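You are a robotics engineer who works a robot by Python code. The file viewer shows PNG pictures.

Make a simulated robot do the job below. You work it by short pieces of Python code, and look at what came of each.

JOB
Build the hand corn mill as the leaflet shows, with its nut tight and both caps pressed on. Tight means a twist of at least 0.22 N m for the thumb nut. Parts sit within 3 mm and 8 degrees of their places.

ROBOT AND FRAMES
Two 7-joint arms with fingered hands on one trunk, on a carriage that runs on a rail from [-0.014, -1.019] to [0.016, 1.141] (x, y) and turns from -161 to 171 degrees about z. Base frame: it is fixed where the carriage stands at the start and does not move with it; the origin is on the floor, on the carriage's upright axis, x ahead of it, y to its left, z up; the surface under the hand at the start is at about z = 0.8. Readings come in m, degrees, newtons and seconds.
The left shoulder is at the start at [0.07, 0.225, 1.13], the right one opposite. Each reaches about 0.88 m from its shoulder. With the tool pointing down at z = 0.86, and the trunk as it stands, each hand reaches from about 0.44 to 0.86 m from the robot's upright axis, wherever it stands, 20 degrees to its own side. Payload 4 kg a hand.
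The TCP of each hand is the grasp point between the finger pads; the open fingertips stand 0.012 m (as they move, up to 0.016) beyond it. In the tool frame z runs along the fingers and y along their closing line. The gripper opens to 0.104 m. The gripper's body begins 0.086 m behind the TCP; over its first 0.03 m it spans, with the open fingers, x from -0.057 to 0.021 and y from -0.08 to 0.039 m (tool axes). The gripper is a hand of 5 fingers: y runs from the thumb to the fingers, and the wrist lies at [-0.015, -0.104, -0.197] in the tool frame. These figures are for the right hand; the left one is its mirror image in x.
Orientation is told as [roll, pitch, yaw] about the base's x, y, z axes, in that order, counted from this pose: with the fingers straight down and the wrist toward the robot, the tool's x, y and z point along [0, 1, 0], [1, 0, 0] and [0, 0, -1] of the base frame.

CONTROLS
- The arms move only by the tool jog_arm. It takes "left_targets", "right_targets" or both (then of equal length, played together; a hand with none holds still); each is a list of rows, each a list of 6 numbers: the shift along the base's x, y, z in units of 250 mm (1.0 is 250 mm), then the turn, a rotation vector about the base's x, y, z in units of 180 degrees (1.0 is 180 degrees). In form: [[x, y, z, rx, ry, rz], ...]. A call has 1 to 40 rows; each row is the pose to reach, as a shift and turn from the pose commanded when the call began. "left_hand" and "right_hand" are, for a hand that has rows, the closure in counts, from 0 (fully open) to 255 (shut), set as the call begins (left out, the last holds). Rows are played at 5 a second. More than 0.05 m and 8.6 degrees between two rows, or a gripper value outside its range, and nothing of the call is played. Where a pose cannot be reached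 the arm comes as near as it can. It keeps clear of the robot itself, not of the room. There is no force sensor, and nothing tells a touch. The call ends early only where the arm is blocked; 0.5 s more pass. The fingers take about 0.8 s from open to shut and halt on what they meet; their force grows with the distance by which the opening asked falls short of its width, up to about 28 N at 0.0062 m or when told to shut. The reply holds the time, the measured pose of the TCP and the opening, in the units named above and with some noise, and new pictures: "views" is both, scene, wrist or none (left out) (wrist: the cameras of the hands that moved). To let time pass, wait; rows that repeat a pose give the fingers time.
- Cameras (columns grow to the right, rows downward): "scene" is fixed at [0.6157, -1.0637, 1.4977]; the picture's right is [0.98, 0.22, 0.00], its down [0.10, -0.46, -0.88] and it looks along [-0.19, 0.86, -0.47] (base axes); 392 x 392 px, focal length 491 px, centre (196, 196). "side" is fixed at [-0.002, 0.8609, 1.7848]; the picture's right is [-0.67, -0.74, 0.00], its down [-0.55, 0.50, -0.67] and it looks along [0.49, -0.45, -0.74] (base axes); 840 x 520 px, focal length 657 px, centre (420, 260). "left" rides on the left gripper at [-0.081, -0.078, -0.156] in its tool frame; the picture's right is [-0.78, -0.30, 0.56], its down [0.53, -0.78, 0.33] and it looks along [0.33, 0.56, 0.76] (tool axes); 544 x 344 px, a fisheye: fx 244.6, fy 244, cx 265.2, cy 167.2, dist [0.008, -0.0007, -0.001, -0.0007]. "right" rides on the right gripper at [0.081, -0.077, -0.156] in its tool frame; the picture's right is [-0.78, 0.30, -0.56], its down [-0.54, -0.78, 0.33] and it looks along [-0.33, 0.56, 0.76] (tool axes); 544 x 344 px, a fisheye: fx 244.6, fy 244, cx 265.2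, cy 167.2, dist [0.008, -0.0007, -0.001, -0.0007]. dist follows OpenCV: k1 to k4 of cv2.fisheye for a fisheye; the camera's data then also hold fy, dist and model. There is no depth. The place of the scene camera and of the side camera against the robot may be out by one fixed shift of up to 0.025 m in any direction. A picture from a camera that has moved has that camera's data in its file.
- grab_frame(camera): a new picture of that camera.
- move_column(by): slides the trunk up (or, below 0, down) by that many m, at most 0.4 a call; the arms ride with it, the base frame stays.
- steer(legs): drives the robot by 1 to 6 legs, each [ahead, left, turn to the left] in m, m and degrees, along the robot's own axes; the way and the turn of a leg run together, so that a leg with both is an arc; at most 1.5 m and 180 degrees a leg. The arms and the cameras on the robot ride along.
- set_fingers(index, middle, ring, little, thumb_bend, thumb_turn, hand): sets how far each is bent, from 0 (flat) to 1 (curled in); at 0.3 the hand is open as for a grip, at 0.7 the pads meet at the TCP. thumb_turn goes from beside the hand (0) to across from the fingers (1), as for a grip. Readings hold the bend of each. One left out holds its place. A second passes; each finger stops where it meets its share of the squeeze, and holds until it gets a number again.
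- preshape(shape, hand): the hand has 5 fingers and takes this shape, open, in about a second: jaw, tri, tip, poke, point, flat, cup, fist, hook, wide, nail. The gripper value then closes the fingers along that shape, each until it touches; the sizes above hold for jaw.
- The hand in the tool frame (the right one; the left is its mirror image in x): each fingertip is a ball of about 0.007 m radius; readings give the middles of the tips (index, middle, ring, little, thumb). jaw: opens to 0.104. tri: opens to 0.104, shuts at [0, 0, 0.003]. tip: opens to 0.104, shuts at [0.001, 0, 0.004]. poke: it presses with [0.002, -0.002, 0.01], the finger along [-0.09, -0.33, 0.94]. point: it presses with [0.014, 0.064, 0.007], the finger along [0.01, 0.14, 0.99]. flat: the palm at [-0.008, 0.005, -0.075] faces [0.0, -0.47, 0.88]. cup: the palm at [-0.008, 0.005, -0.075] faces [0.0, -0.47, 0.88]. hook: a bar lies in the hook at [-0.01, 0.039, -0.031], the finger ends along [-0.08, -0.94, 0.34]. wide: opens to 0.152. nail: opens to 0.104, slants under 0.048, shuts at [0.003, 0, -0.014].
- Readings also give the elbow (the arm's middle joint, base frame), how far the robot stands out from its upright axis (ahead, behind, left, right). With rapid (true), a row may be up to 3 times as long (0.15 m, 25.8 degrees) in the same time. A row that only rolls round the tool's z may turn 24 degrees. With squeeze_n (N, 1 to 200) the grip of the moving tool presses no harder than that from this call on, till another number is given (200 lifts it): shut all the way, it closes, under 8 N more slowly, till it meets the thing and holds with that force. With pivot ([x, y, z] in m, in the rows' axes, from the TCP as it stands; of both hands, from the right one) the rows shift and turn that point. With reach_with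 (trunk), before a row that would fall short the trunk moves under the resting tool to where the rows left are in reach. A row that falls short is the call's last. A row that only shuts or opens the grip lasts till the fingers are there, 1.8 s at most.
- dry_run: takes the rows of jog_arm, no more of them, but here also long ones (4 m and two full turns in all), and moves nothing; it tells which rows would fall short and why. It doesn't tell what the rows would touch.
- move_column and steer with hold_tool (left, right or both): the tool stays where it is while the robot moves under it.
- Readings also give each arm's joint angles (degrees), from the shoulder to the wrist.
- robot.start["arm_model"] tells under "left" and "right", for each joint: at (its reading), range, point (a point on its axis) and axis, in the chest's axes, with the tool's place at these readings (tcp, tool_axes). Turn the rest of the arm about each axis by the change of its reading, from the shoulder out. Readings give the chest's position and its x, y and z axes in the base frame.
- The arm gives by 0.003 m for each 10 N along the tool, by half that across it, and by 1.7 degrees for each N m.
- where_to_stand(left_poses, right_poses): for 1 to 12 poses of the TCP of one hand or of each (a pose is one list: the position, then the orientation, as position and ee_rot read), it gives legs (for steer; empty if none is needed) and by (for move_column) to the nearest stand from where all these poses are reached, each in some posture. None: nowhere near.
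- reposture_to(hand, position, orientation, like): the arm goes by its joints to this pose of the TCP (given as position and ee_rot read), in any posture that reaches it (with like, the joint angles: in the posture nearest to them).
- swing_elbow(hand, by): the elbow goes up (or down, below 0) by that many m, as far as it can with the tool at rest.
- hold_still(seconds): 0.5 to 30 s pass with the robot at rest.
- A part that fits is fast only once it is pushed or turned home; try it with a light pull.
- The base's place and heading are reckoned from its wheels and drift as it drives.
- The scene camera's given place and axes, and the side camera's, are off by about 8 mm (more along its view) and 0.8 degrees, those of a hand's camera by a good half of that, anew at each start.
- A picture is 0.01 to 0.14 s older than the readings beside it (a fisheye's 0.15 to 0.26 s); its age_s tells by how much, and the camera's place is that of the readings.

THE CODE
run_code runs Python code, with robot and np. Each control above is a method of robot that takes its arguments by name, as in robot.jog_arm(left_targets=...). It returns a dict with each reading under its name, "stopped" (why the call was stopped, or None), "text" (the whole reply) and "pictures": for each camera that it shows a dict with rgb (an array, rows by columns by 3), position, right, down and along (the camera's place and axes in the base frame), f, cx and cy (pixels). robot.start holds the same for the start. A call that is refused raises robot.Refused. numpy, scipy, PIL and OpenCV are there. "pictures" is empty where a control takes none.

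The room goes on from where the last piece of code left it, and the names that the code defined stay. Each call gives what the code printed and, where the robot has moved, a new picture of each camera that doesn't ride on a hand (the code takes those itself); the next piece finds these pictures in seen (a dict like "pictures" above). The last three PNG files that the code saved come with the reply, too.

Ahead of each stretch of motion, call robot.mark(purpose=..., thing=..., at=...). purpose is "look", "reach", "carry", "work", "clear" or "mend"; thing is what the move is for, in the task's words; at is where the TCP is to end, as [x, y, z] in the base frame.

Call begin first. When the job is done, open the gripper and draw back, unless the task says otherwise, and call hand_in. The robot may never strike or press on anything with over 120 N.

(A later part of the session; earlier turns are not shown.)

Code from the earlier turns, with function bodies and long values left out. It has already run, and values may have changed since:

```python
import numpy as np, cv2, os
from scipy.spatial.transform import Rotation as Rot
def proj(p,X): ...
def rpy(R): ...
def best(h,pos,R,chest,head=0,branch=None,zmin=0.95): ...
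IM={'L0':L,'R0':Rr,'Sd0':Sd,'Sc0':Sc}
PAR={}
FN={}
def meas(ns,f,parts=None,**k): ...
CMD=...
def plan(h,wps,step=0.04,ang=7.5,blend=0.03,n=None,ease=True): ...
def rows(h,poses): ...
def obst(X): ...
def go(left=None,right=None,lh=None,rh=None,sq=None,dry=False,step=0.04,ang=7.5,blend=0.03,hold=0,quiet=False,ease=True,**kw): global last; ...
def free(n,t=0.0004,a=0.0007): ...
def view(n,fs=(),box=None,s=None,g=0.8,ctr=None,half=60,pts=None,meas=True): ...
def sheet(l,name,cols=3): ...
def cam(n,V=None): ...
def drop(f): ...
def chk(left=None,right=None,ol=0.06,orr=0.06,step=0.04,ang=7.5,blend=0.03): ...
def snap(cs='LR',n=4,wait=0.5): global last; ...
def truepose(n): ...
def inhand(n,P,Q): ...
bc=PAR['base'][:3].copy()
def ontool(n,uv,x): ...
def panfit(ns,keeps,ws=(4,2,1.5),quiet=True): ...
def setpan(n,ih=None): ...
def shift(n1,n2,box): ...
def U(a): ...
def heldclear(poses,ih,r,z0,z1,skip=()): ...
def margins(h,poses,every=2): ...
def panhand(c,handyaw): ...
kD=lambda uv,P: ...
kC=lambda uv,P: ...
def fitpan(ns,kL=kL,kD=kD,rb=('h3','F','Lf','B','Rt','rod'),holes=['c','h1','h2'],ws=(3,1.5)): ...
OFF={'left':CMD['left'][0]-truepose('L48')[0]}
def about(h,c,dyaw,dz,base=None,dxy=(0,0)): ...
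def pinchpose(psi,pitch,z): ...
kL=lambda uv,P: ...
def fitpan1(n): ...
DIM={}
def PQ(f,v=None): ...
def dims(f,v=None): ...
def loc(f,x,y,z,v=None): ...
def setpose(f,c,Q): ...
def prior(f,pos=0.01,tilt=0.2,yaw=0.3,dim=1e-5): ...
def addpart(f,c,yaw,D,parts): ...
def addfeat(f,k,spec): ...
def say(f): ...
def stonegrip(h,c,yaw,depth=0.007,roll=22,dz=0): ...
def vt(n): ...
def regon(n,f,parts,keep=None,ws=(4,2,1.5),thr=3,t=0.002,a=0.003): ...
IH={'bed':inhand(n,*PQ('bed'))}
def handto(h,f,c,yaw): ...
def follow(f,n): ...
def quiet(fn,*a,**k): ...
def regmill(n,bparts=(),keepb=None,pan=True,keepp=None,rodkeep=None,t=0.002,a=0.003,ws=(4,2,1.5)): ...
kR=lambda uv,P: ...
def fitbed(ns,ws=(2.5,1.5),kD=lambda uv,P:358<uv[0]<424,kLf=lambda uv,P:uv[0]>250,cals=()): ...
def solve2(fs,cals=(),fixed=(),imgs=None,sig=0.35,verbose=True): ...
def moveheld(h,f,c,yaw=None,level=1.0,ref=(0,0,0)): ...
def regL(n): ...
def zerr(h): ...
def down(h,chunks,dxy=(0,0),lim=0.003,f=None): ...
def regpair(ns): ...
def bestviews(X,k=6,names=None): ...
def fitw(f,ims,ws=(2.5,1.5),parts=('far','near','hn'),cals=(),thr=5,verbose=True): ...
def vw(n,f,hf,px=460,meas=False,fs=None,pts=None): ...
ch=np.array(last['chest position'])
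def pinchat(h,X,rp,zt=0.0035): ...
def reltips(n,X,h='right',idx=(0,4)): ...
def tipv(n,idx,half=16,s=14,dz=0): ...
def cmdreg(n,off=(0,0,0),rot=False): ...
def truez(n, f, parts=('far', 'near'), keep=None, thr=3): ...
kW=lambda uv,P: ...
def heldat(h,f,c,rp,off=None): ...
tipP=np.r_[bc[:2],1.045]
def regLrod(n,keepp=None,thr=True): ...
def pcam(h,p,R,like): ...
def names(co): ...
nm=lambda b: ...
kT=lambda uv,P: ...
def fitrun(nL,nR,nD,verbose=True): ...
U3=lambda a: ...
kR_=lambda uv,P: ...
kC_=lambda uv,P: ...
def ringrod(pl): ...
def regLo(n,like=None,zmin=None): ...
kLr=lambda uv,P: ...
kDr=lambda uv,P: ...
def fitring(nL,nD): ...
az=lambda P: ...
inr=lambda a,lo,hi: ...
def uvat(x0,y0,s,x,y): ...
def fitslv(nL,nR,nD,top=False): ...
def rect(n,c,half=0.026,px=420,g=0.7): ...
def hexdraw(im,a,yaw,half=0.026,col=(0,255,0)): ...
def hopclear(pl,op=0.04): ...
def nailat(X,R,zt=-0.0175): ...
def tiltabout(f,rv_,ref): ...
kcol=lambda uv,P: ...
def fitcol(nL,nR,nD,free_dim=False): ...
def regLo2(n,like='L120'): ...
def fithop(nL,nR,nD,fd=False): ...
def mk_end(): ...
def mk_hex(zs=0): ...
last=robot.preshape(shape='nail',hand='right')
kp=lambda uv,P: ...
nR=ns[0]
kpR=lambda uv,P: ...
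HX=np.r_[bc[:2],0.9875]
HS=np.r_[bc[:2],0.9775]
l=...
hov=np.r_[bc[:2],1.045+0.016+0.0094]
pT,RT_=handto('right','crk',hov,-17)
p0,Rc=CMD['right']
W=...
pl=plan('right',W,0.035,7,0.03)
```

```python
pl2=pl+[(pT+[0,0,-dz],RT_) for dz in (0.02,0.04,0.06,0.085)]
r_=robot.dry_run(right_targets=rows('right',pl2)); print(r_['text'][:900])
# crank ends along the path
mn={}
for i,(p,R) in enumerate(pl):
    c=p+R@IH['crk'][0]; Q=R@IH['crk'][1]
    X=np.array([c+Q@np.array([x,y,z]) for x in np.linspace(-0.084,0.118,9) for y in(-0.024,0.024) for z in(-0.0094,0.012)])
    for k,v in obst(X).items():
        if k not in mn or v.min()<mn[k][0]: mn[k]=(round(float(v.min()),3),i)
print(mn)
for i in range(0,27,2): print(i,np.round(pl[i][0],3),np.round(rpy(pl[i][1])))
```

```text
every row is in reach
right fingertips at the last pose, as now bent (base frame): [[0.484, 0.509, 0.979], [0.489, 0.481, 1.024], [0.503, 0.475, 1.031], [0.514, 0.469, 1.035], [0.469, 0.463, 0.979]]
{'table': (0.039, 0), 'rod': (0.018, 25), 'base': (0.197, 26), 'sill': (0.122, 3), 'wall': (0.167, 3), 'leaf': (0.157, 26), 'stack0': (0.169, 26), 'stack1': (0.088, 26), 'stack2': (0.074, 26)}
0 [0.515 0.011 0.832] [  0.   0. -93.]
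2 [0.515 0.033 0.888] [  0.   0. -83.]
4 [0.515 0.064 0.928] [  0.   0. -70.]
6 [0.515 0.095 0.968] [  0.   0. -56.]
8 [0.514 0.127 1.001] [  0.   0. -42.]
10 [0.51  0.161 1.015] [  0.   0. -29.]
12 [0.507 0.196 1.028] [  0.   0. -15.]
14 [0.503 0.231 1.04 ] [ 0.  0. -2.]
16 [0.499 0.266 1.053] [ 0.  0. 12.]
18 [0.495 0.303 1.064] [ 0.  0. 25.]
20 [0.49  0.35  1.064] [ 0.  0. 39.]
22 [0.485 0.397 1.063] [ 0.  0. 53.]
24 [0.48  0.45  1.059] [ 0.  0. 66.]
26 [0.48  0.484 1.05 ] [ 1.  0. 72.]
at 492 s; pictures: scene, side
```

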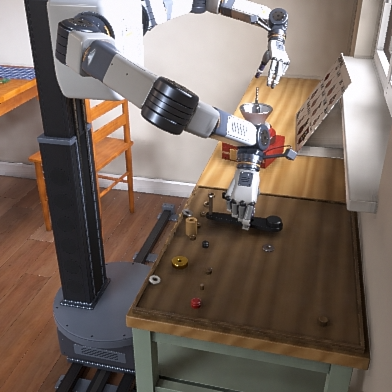

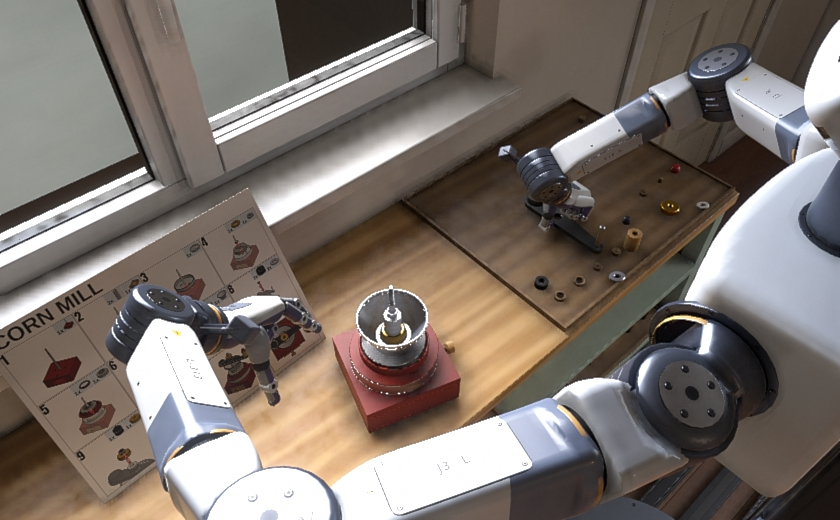

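```python
ref_n=nR
go(right=W,step=0.035,ang=7)
print(last['right_opening'])
ns=snap('LRD'); nL,nR,nD=ns
regLo2(nL); cmdreg(nR,OFF['right'])
print('in hand shift',shift(ref_n,nR,(165,135,225,195)),shift(ref_n,nR,(245,190,282,226)))
follow('crk',nR); say('crk')
sheet([view(nR,['crk','thr'],box=(120,90,340,290),s=4,g=0.6),view(nL,['crk','thr'],box=(170,0,390,140),s=4),view(nD,['crk','thr'],ctr=tipP,half=90,s=5)],'a.png',2)
```

```text
t 499.8 right pos [0.4799, 0.4855, 1.0499] err mm [-0.   1.3 -0.1] rot [1.0, 0.3, 72.0] open 0.0322 q [94.1, 2.2, -94.3, 86.7, -94.1, 50.2, -164.0]
0.0322
L136 tcp from cam [0.4772 0.656  1.0201] [-22.21  -0.47 -60.03] minus cmd mm [ 0.8 -1.5  0.1]
R136 tcp from cam [0.48   0.4847 1.0496] [ 0.95  0.31 71.93] minus cmd mm [ 0.1  0.5 -0.4]
left picture moved (array([-0.13, -0.27]), 0.973) (array([ 0.02, -0.25]), 0.969)
in hand shift (array([1.92, 1.63]), 0.643) (array([0.3 , 1.51]), 0.705)
crk c [0.4743 0.4883 1.0704] from rod mm [ 0.1 -0.1] axis deg [ 0.4 -0.3] yaw -16.9 {'Lp': np.float64(106.4), 'Lc': np.float64(59.7), 'w0': np.float64(23.9), 'w1': np.float64(11.8), 't': np.float64(9.4), 'rc': np.float64(19.3), 'hc': np.float64(12.4), 'rp': np.float64(5.2), 'hp': np.float64(51.6), 'a': np.float64(8.3)}
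at 501 s; pictures: scene, side, a.png
```

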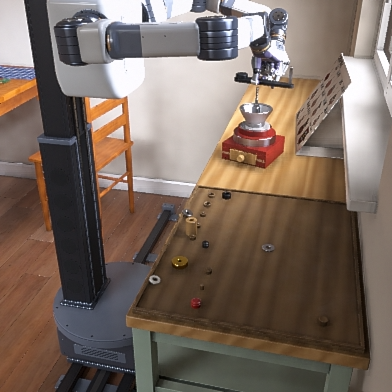

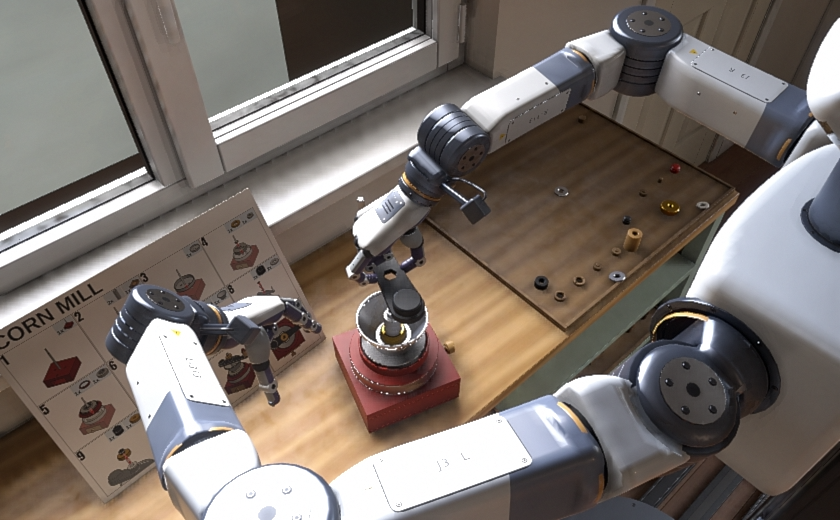

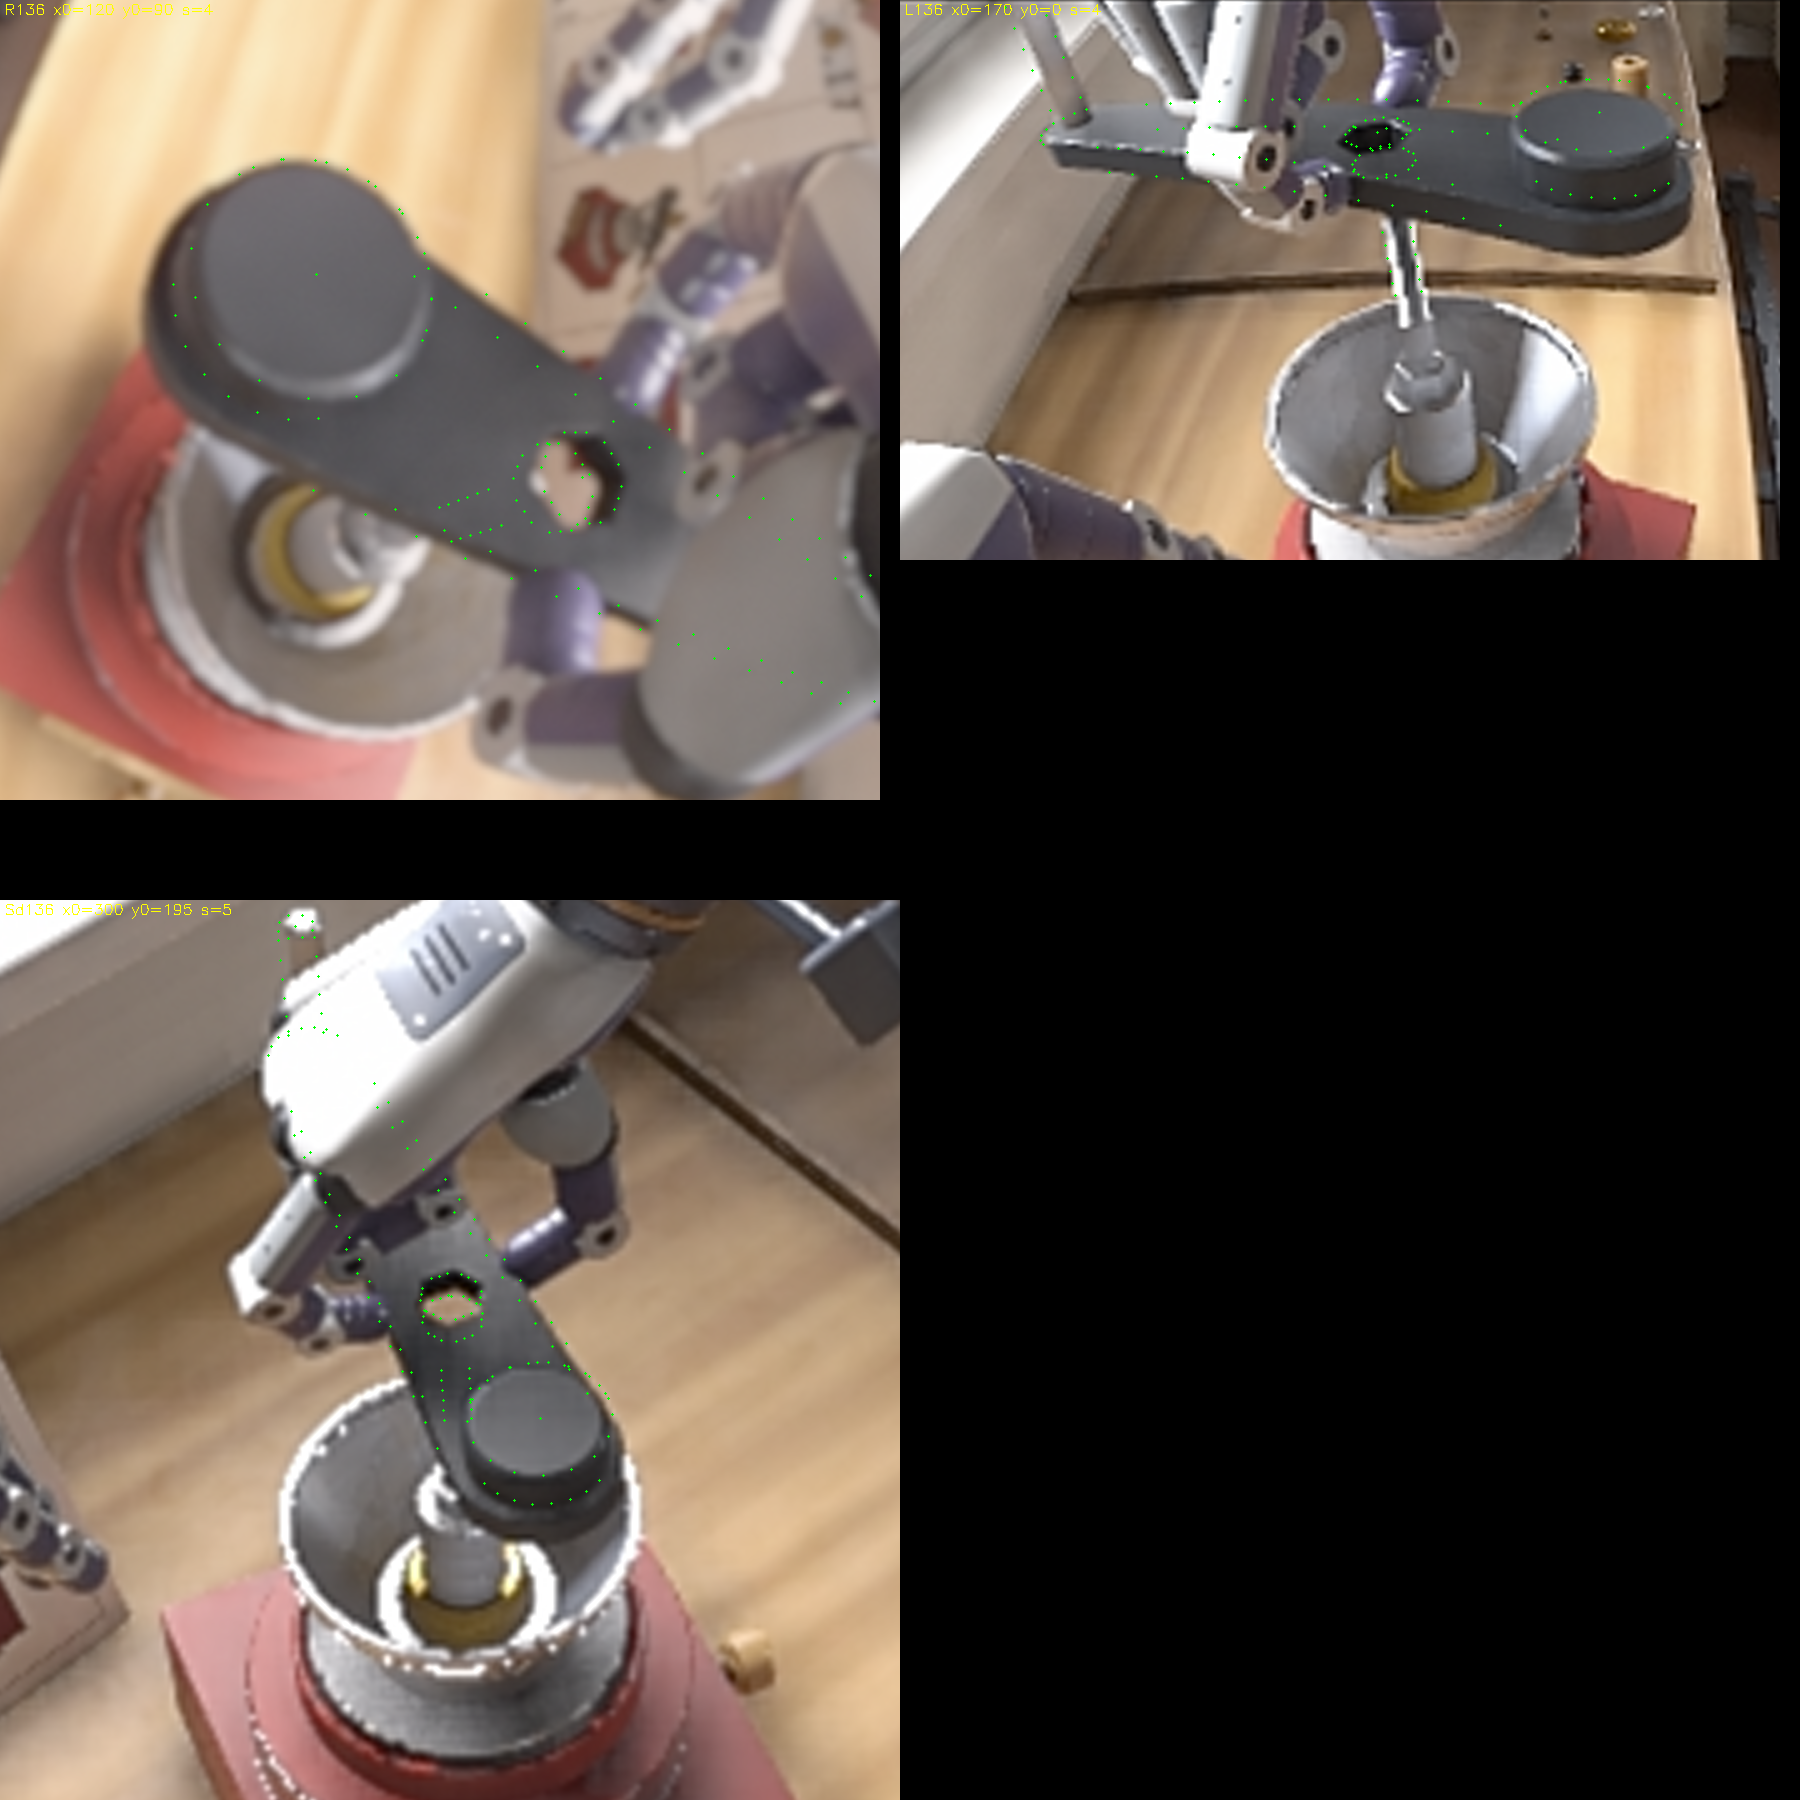

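```python
print(list(FN['hop']))
def fitcrk(nL,nR,nD,ws=(4,2.5,1.5),show=True,hoprim=True):
    prior('crk',0.004,0.08,0.05,1e-5); free(nR,0.0015,0.003)
    cR=proj(cam(nR),PQ('crk')[0])[0]
    kpR=lambda uv,P: uv[0]<278 and not(uv[1]>228 and uv[0]>243) and not(uv[0]>264 and uv[1]<190)
    def lx(P): c,Q=PQ('crk'); return ((P-c)@Q)
    for w in ws:
        drop('crk')
        meas([nR],'crk',['e1','b2','hex','cw'],w=w,thr=2,keep=kpR)
        meas([nL],'crk',['cwf','hex','pin'],w=w,thr=4)
        meas([nL],'crk',['e1','e2','b1','b2'],w=min(w,3),thr=5,keep=lambda uv,P: (-0.045<lx(P)[0]<-0.008 or lx(P)[0]>0.055) and ((lx(P)[1]>0)==(lx(P)[2]<-0.004)))
        meas([nD],'crk',['cw','hex'],w=min(w,2),thr=4)
        meas([nD],'crk',['e2','b1'],w=min(w,2),thr=4,keep=lambda uv,P: -0.045<lx(P)[0]<-0.012)
        if hoprim: meas([nR],'hop',['rim'],w=min(w,3),thr=3,keep=hoprim if callable(hoprim) else (lambda uv,P: uv[1]>215 and uv[0]<235))
        solve2(['crk'],[nR],fixed=['hop'],verbose=(w==ws[-1]))
    say('crk'); print('cmd-true',np.round((IM[nR]['cmd'][0]-truepose(nR)[0])*1000,1))
    IH['crk']=inhand(nR,*PQ('crk')); print('in hand',np.round(IH['crk'][0]*1000,1))
    if show: sheet([view(nR,['crk','hop'],box=(120,90,340,290),s=4,g=0.6),view(nL,['crk'],box=(170,0,390,140),s=4),view(nD,['crk'],ctr=PQ('crk')[0],half=55,s=8)],'a.png',2)
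tiltabout
c_,Q_=PQ('crk'); setpose('crk',c_+[0,0,-0.0005],Q_@Rot.from_rotvec([0,-np.radians(2),0]).as_matrix())
fitcrk(nL,nR,nD)
```

```text
['rim', 'ofar', 'onear', 'bot', 'neck', 'thr', 'thn', 'cone', 'cc', 'ns']
calR136 [ 1.3  0.9 -0.1 -1.6  6.8 -1.3] +- [0.4 0.5 0.4 2.1 2.1 2.5]
crk [ 475.8  486.8 1068.     9.1  -12.6 -317.6] +- [0.1 0.2 0.2 5.3 2.8 1.9]
{('R136', 'hop'): (9, 0.35), ('R136', 'crk'): (35, 0.32), ('L136', 'crk'): (48, 0.31), ('Sd136', 'crk'): (39, 0.41)}
crk c [0.4758 0.4868 1.068 ] from rod mm [ 1.6 -1.5] axis deg [-0.7 -0.5] yaw -18.2 {'Lp': np.float64(106.4), 'Lc': np.float64(59.7), 'w0': np.float64(23.9), 'w1': np.float64(11.8), 't': np.float64(9.4), 'rc': np.float64(19.3), 'hc': np.float64(12.4), 'rp': np.float64(5.2), 'hp': np.float64(51.6), 'a': np.float64(8.3)}
cmd-true [-0.4 -1.1  1.3]
in hand [  5.2  -0.1 -19.1]
at 501 s; pictures: a.png
```

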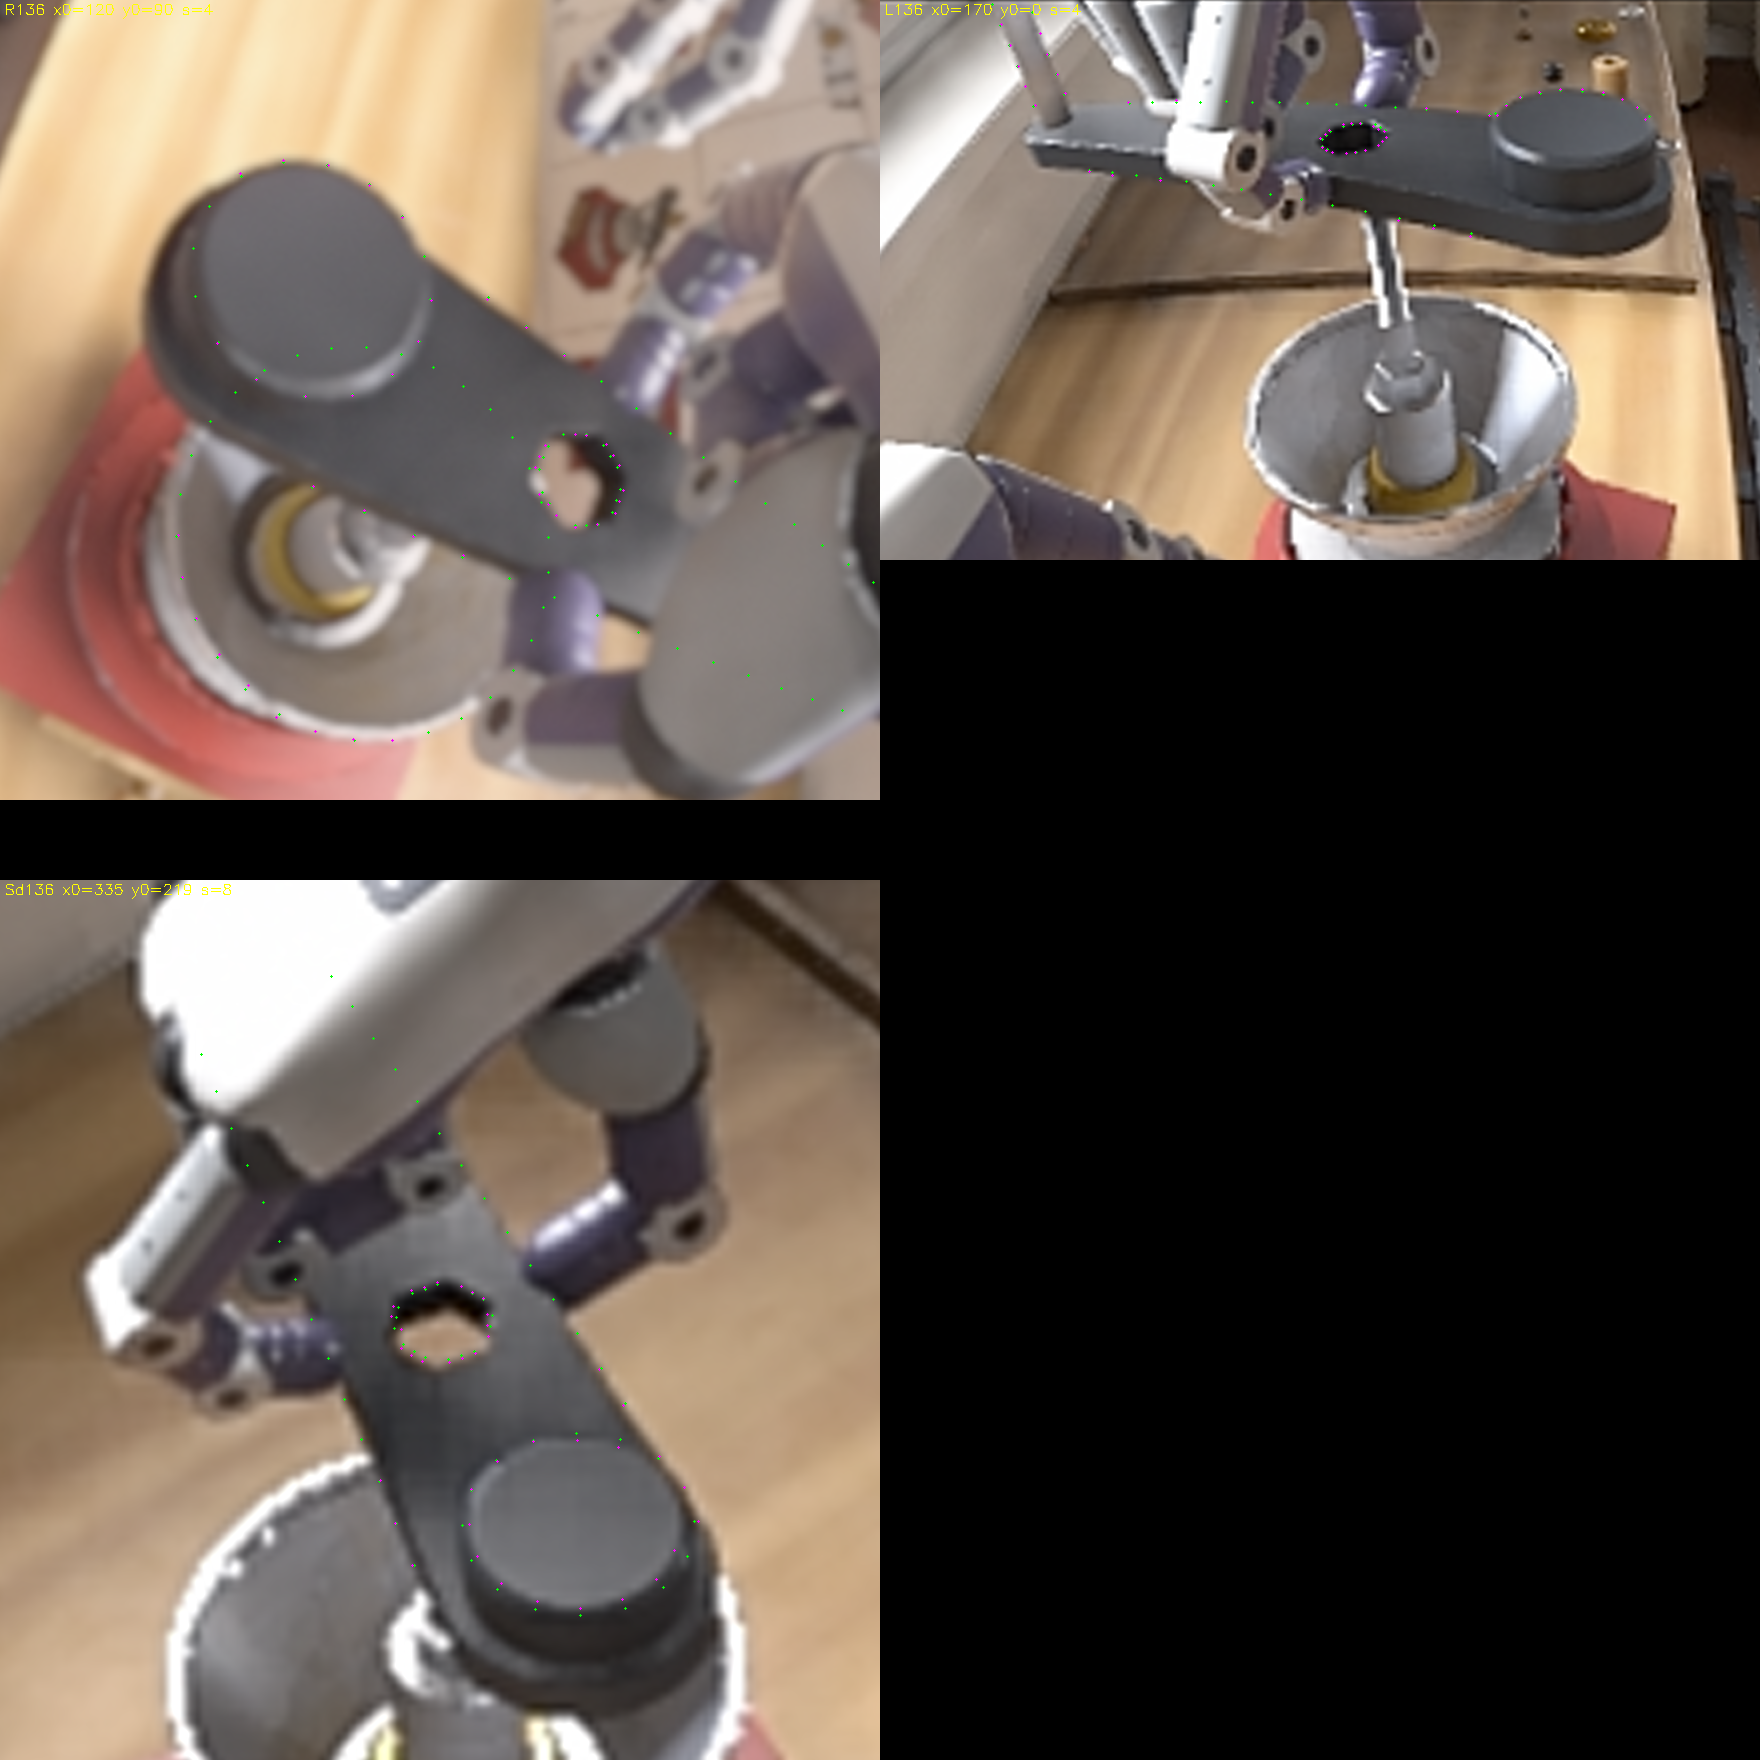

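```python
OFF['right']=np.array([-0.0004,-0.0011,0.0013])
c_,Q_=PQ('crk')
wp,(cn,Qn)=moveheld('right','crk',np.r_[bc[:2],c_[2]-0.004],yaw=-17,level=1.0)
print(wp[0]-CMD['right'][0],rpy(wp[1]))
dz=cn[2]-1.003
go(right=[wp,(wp[0]+[0,0,-0.028],wp[1])],step=0.006,blend=0.003)
print('zerr',zerr('right'),last['right_opening'])
if zerr('right')<0.003 and not last['stopped']:
    go(right=[(wp[0]+[0,0,-dz],wp[1])],step=0.007)
print('zerr',zerr('right'),last['right_opening'])
ref_n=nR
ns=snap('LRD'); nL,nR,nD=ns
regLo2(nL); cmdreg(nR,OFF['right']); follow('crk',nR)
sheet([view(nR,['crk','hop'],box=(120,90,340,290),s=4,g=0.6),view(nL,['crk'],box=(170,0,390,140),s=4),view(nD,['crk'],ctr=PQ('crk')[0],half=55,s=8)],'a.png',2)
```

```text
[-0.0018  0.0015 -0.004 ] [ 1.036   1.1496 73.0205]
t 504.6 right pos [0.4777, 0.4879, 1.0169] err mm [-0.4  2.3 -1.1] rot [1.4, 1.2, 73.0] open 0.0322 q [91.2, 1.2, -96.3, 85.4, -95.6, 48.6, -165.2]
zerr -0.0010713756066382807 0.0322
t 506.4 right pos [0.4775, 0.4873, 0.985] err mm [-0.6  1.7  0. ] rot [1.3, 1.2, 73.0] open 0.0323 q [88.4, 0.9, -98.5, 84.8, -98.5, 46.1, -164.7]
zerr 2.7731298531841198e-05 0.0323
L137 tcp from cam [0.4773 0.6561 1.0201] [-22.2   -0.47 -60.03] minus cmd mm [ 0.9 -1.4  0.1]
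R137 tcp from cam [0.4773 0.4881 0.9851] [ 1.26  1.07 72.99] minus cmd mm [-0.8  2.5  0.2]
left picture moved (array([-0.05, -0.22]), 0.973) (array([ 0.03, -0.23]), 0.963)
at 508 s; pictures: scene, side, a.png
```

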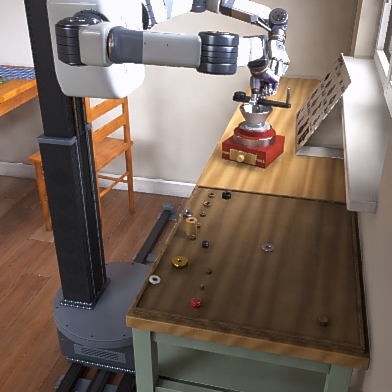

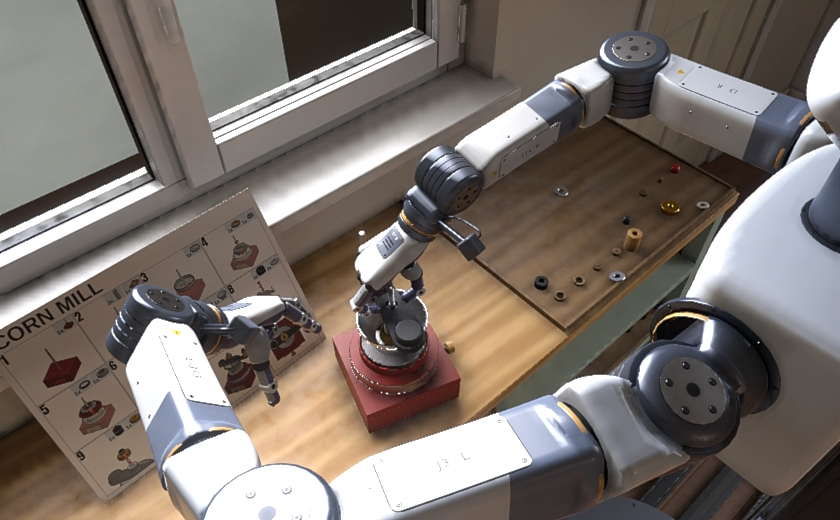

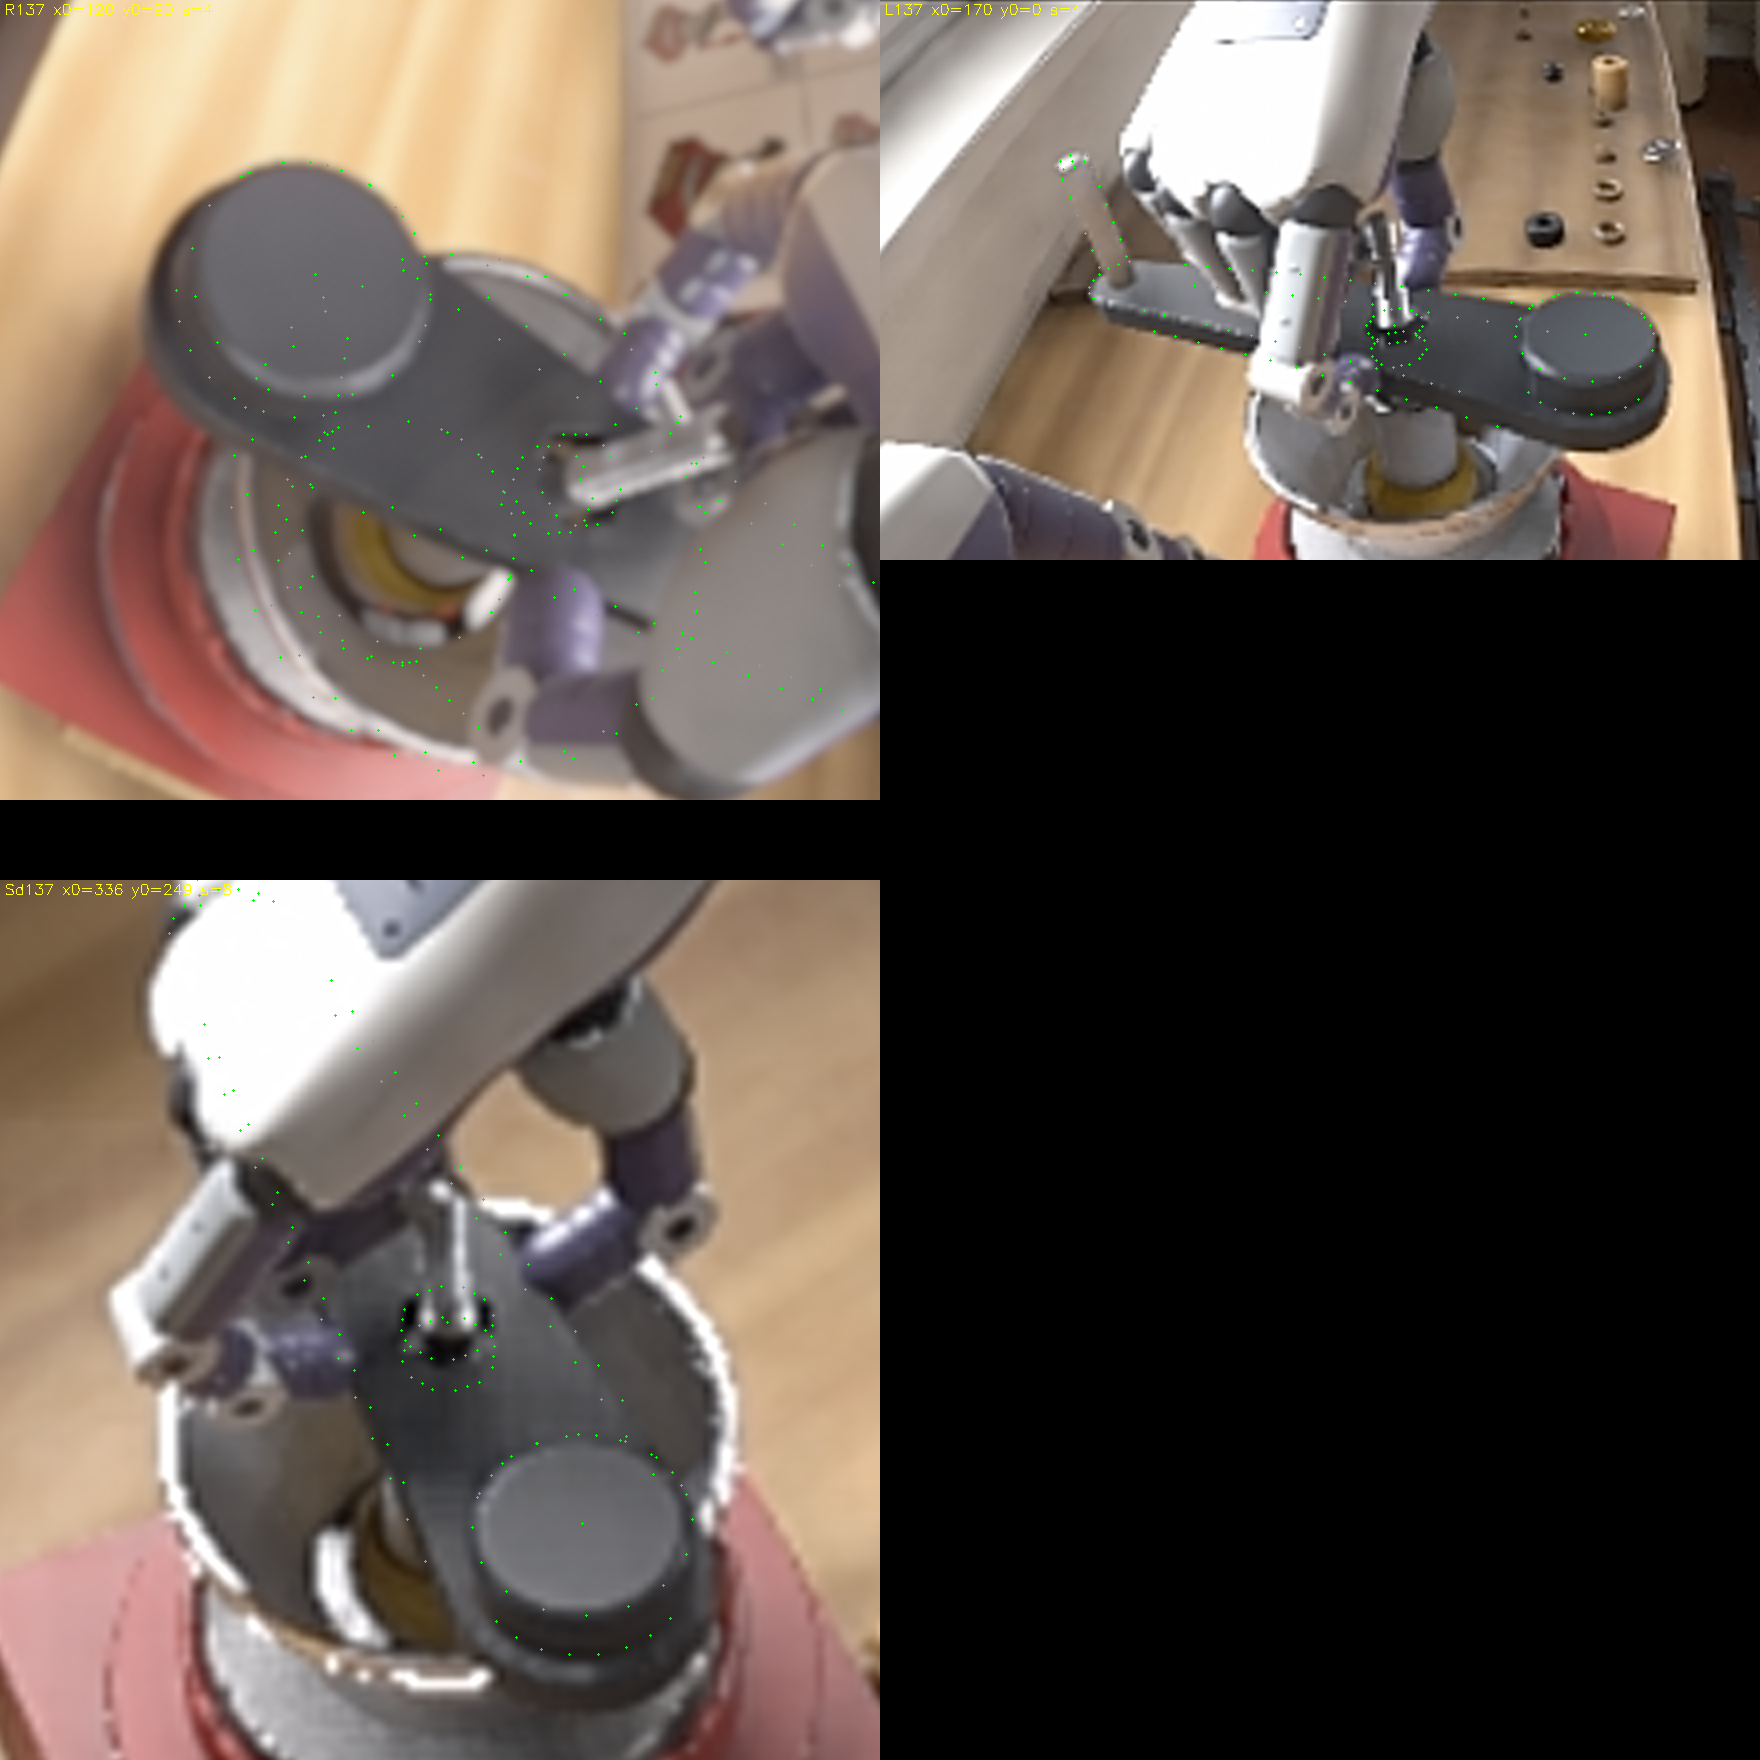

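```python
print(DIM['thr'],np.round(PAR['thr'],4),list(FN['thr']),np.round(PAR['hop'],4),DIM['hop'])
sheet([view(nR,['thr'],ctr=PQ('crk')[0],half=50,s=9,g=0.6),view(nR,[],ctr=PQ('crk')[0],half=50,s=9,g=0.5),view(nL,[],ctr=PQ('crk')[0],half=30,s=15,g=0.5),view(nD,[],ctr=PQ('crk')[0],half=25,s=18,g=0.5)],'a.png',2)
```

```text
['r'] [0.4742 0.4884 1.045  0.     0.     0.     0.004 ] ['sil'] [0.474  0.4889 0.9729 0.0025 0.0009 0.9621 0.0529 0.0554 0.057  0.0327 0.0135 0.0283 0.045  0.0316] ['r', 'ro', 'H', 'rn', 'hn', 'ri', 'hi', 'rb']
at 508 s; pictures: a.png
```

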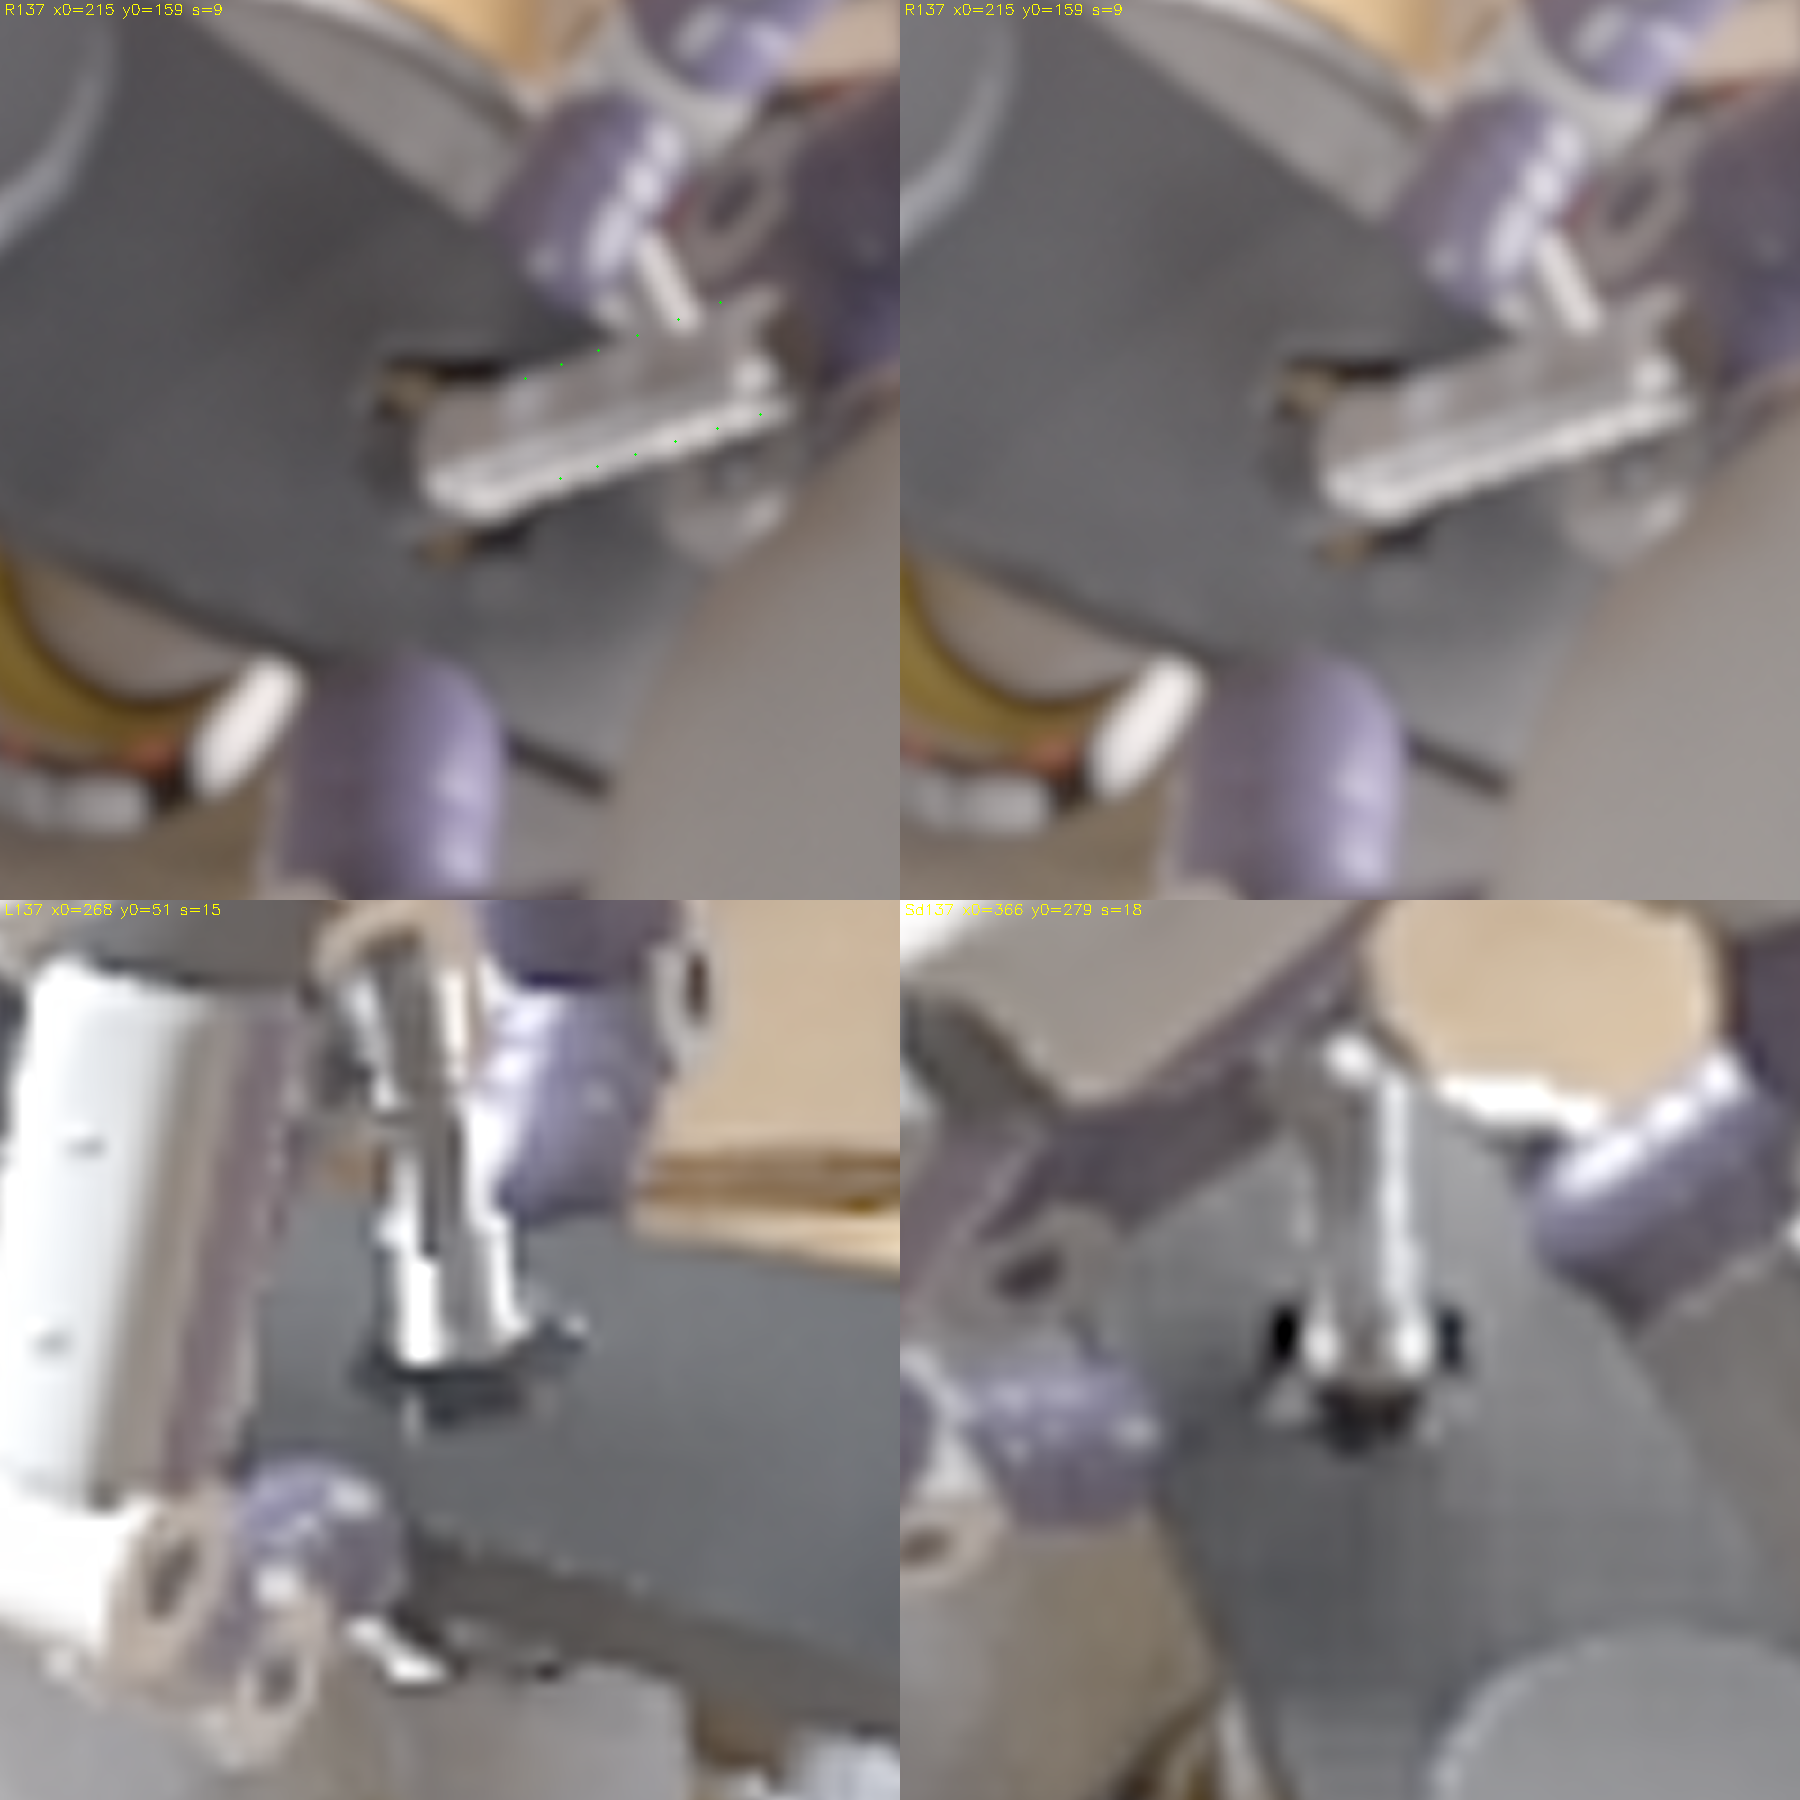

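```python
def fitcrk2(nL,nR,nD,ws=(3,2,1.5),show=True):
    prior('crk',0.003,0.05,0.03,1e-5); free(nR,0.002,0.004)
    kpR=lambda uv,P: uv[0]<278 and not(uv[1]>228 and uv[0]>243) and not(uv[0]>264 and uv[1]<190)
    def lx(P): c,Q=PQ('crk'); return ((P-c)@Q)
    for w in ws:
        drop('crk')
        meas([nR],'crk',['e1','b2','cw'],w=w,thr=2,keep=kpR)
        meas([nR],'crk',['hex'],w=min(w,2),thr=1.2,keep=lambda uv,P: uv[1]<201 or uv[1]>218)
        meas([nR],'thr',['sil'],w=min(w,2),thr=2,keep=lambda uv,P: uv[0]<286)
        meas([nL],'crk',['cwf','pin'],w=w,thr=3)
        meas([nL],'crk',['e1','e2','b1','b2'],w=min(w,3),thr=5,keep=lambda uv,P: (-0.045<lx(P)[0]<-0.012 or lx(P)[0]>0.065) and ((lx(P)[1]>0)==(lx(P)[2]<-0.004)))
        meas([nD],'crk',['cw'],w=min(w,2),thr=3,keep=lambda uv,P: lx(P)[0]<-0.055)
        meas([nD],'crk',['e2','b1'],w=min(w,2),thr=3,keep=lambda uv,P: -0.045<lx(P)[0]<-0.012)
        meas([nR],'hop',['rim'],w=w,thr=3,keep=lambda uv,P: (uv[1]>215 and uv[0]<235) or (uv[1]<175 and 232<uv[0]<270))
        solve2(['crk'],[nR],fixed=['hop','thr'],verbose=(w==ws[-1]))
    say('crk'); print('cmd-true',np.round((IM[nR]['cmd'][0]-truepose(nR)[0])*1000,1),rpy(truepose(nR)[1]))
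    IH['crk']=inhand(nR,*PQ('crk')); print('in hand',np.round(IH['crk'][0]*1000,1))
    if show: sheet([view(nR,['crk','hop','thr'],box=(120,90,340,290),s=4,g=0.6),view(nL,['crk'],box=(200,20,390,140),s=5),view(nD,['crk'],ctr=PQ('crk')[0],half=55,s=8)],'a.png',2)
fitcrk2(nL,nR,nD,ws=(4,3,2,1.5))
```

```text
calR137 [ 0.4 -1.7  1.4 -0.9  2.6 -2.4] +- [0.6 0.5 0.6 3.2 3.4 3.2]
crk [ 473.   488.7 1003.1   11.6    8.  -296.3] +- [0.2 0.1 0.2 5.6 3.7 2.2]
{('R137', 'thr'): (4, 0.11), ('R137', 'hop'): (7, 0.39), ('R137', 'crk'): (25, 0.15), ('L137', 'crk'): (29, 0.3), ('Sd137', 'crk'): (13, 0.46)}
crk c [0.473  0.4887 1.0031] from rod mm [-1.2  0.3] axis deg [ 0.5 -0.7] yaw -17.0 {'Lp': np.float64(106.4), 'Lc': np.float64(59.7), 'w0': np.float64(23.9), 'w1': np.float64(11.8), 't': np.float64(9.4), 'rc': np.float64(19.3), 'hc': np.float64(12.4), 'rp': np.float64(5.2), 'hp': np.float64(51.6), 'a': np.float64(8.3)}
cmd-true [ 0.7 -0.5 -1.3] [ 1.3879  1.1636 72.8552]
in hand [  5.3   0.8 -16.8]
at 508 s; pictures: a.png
```

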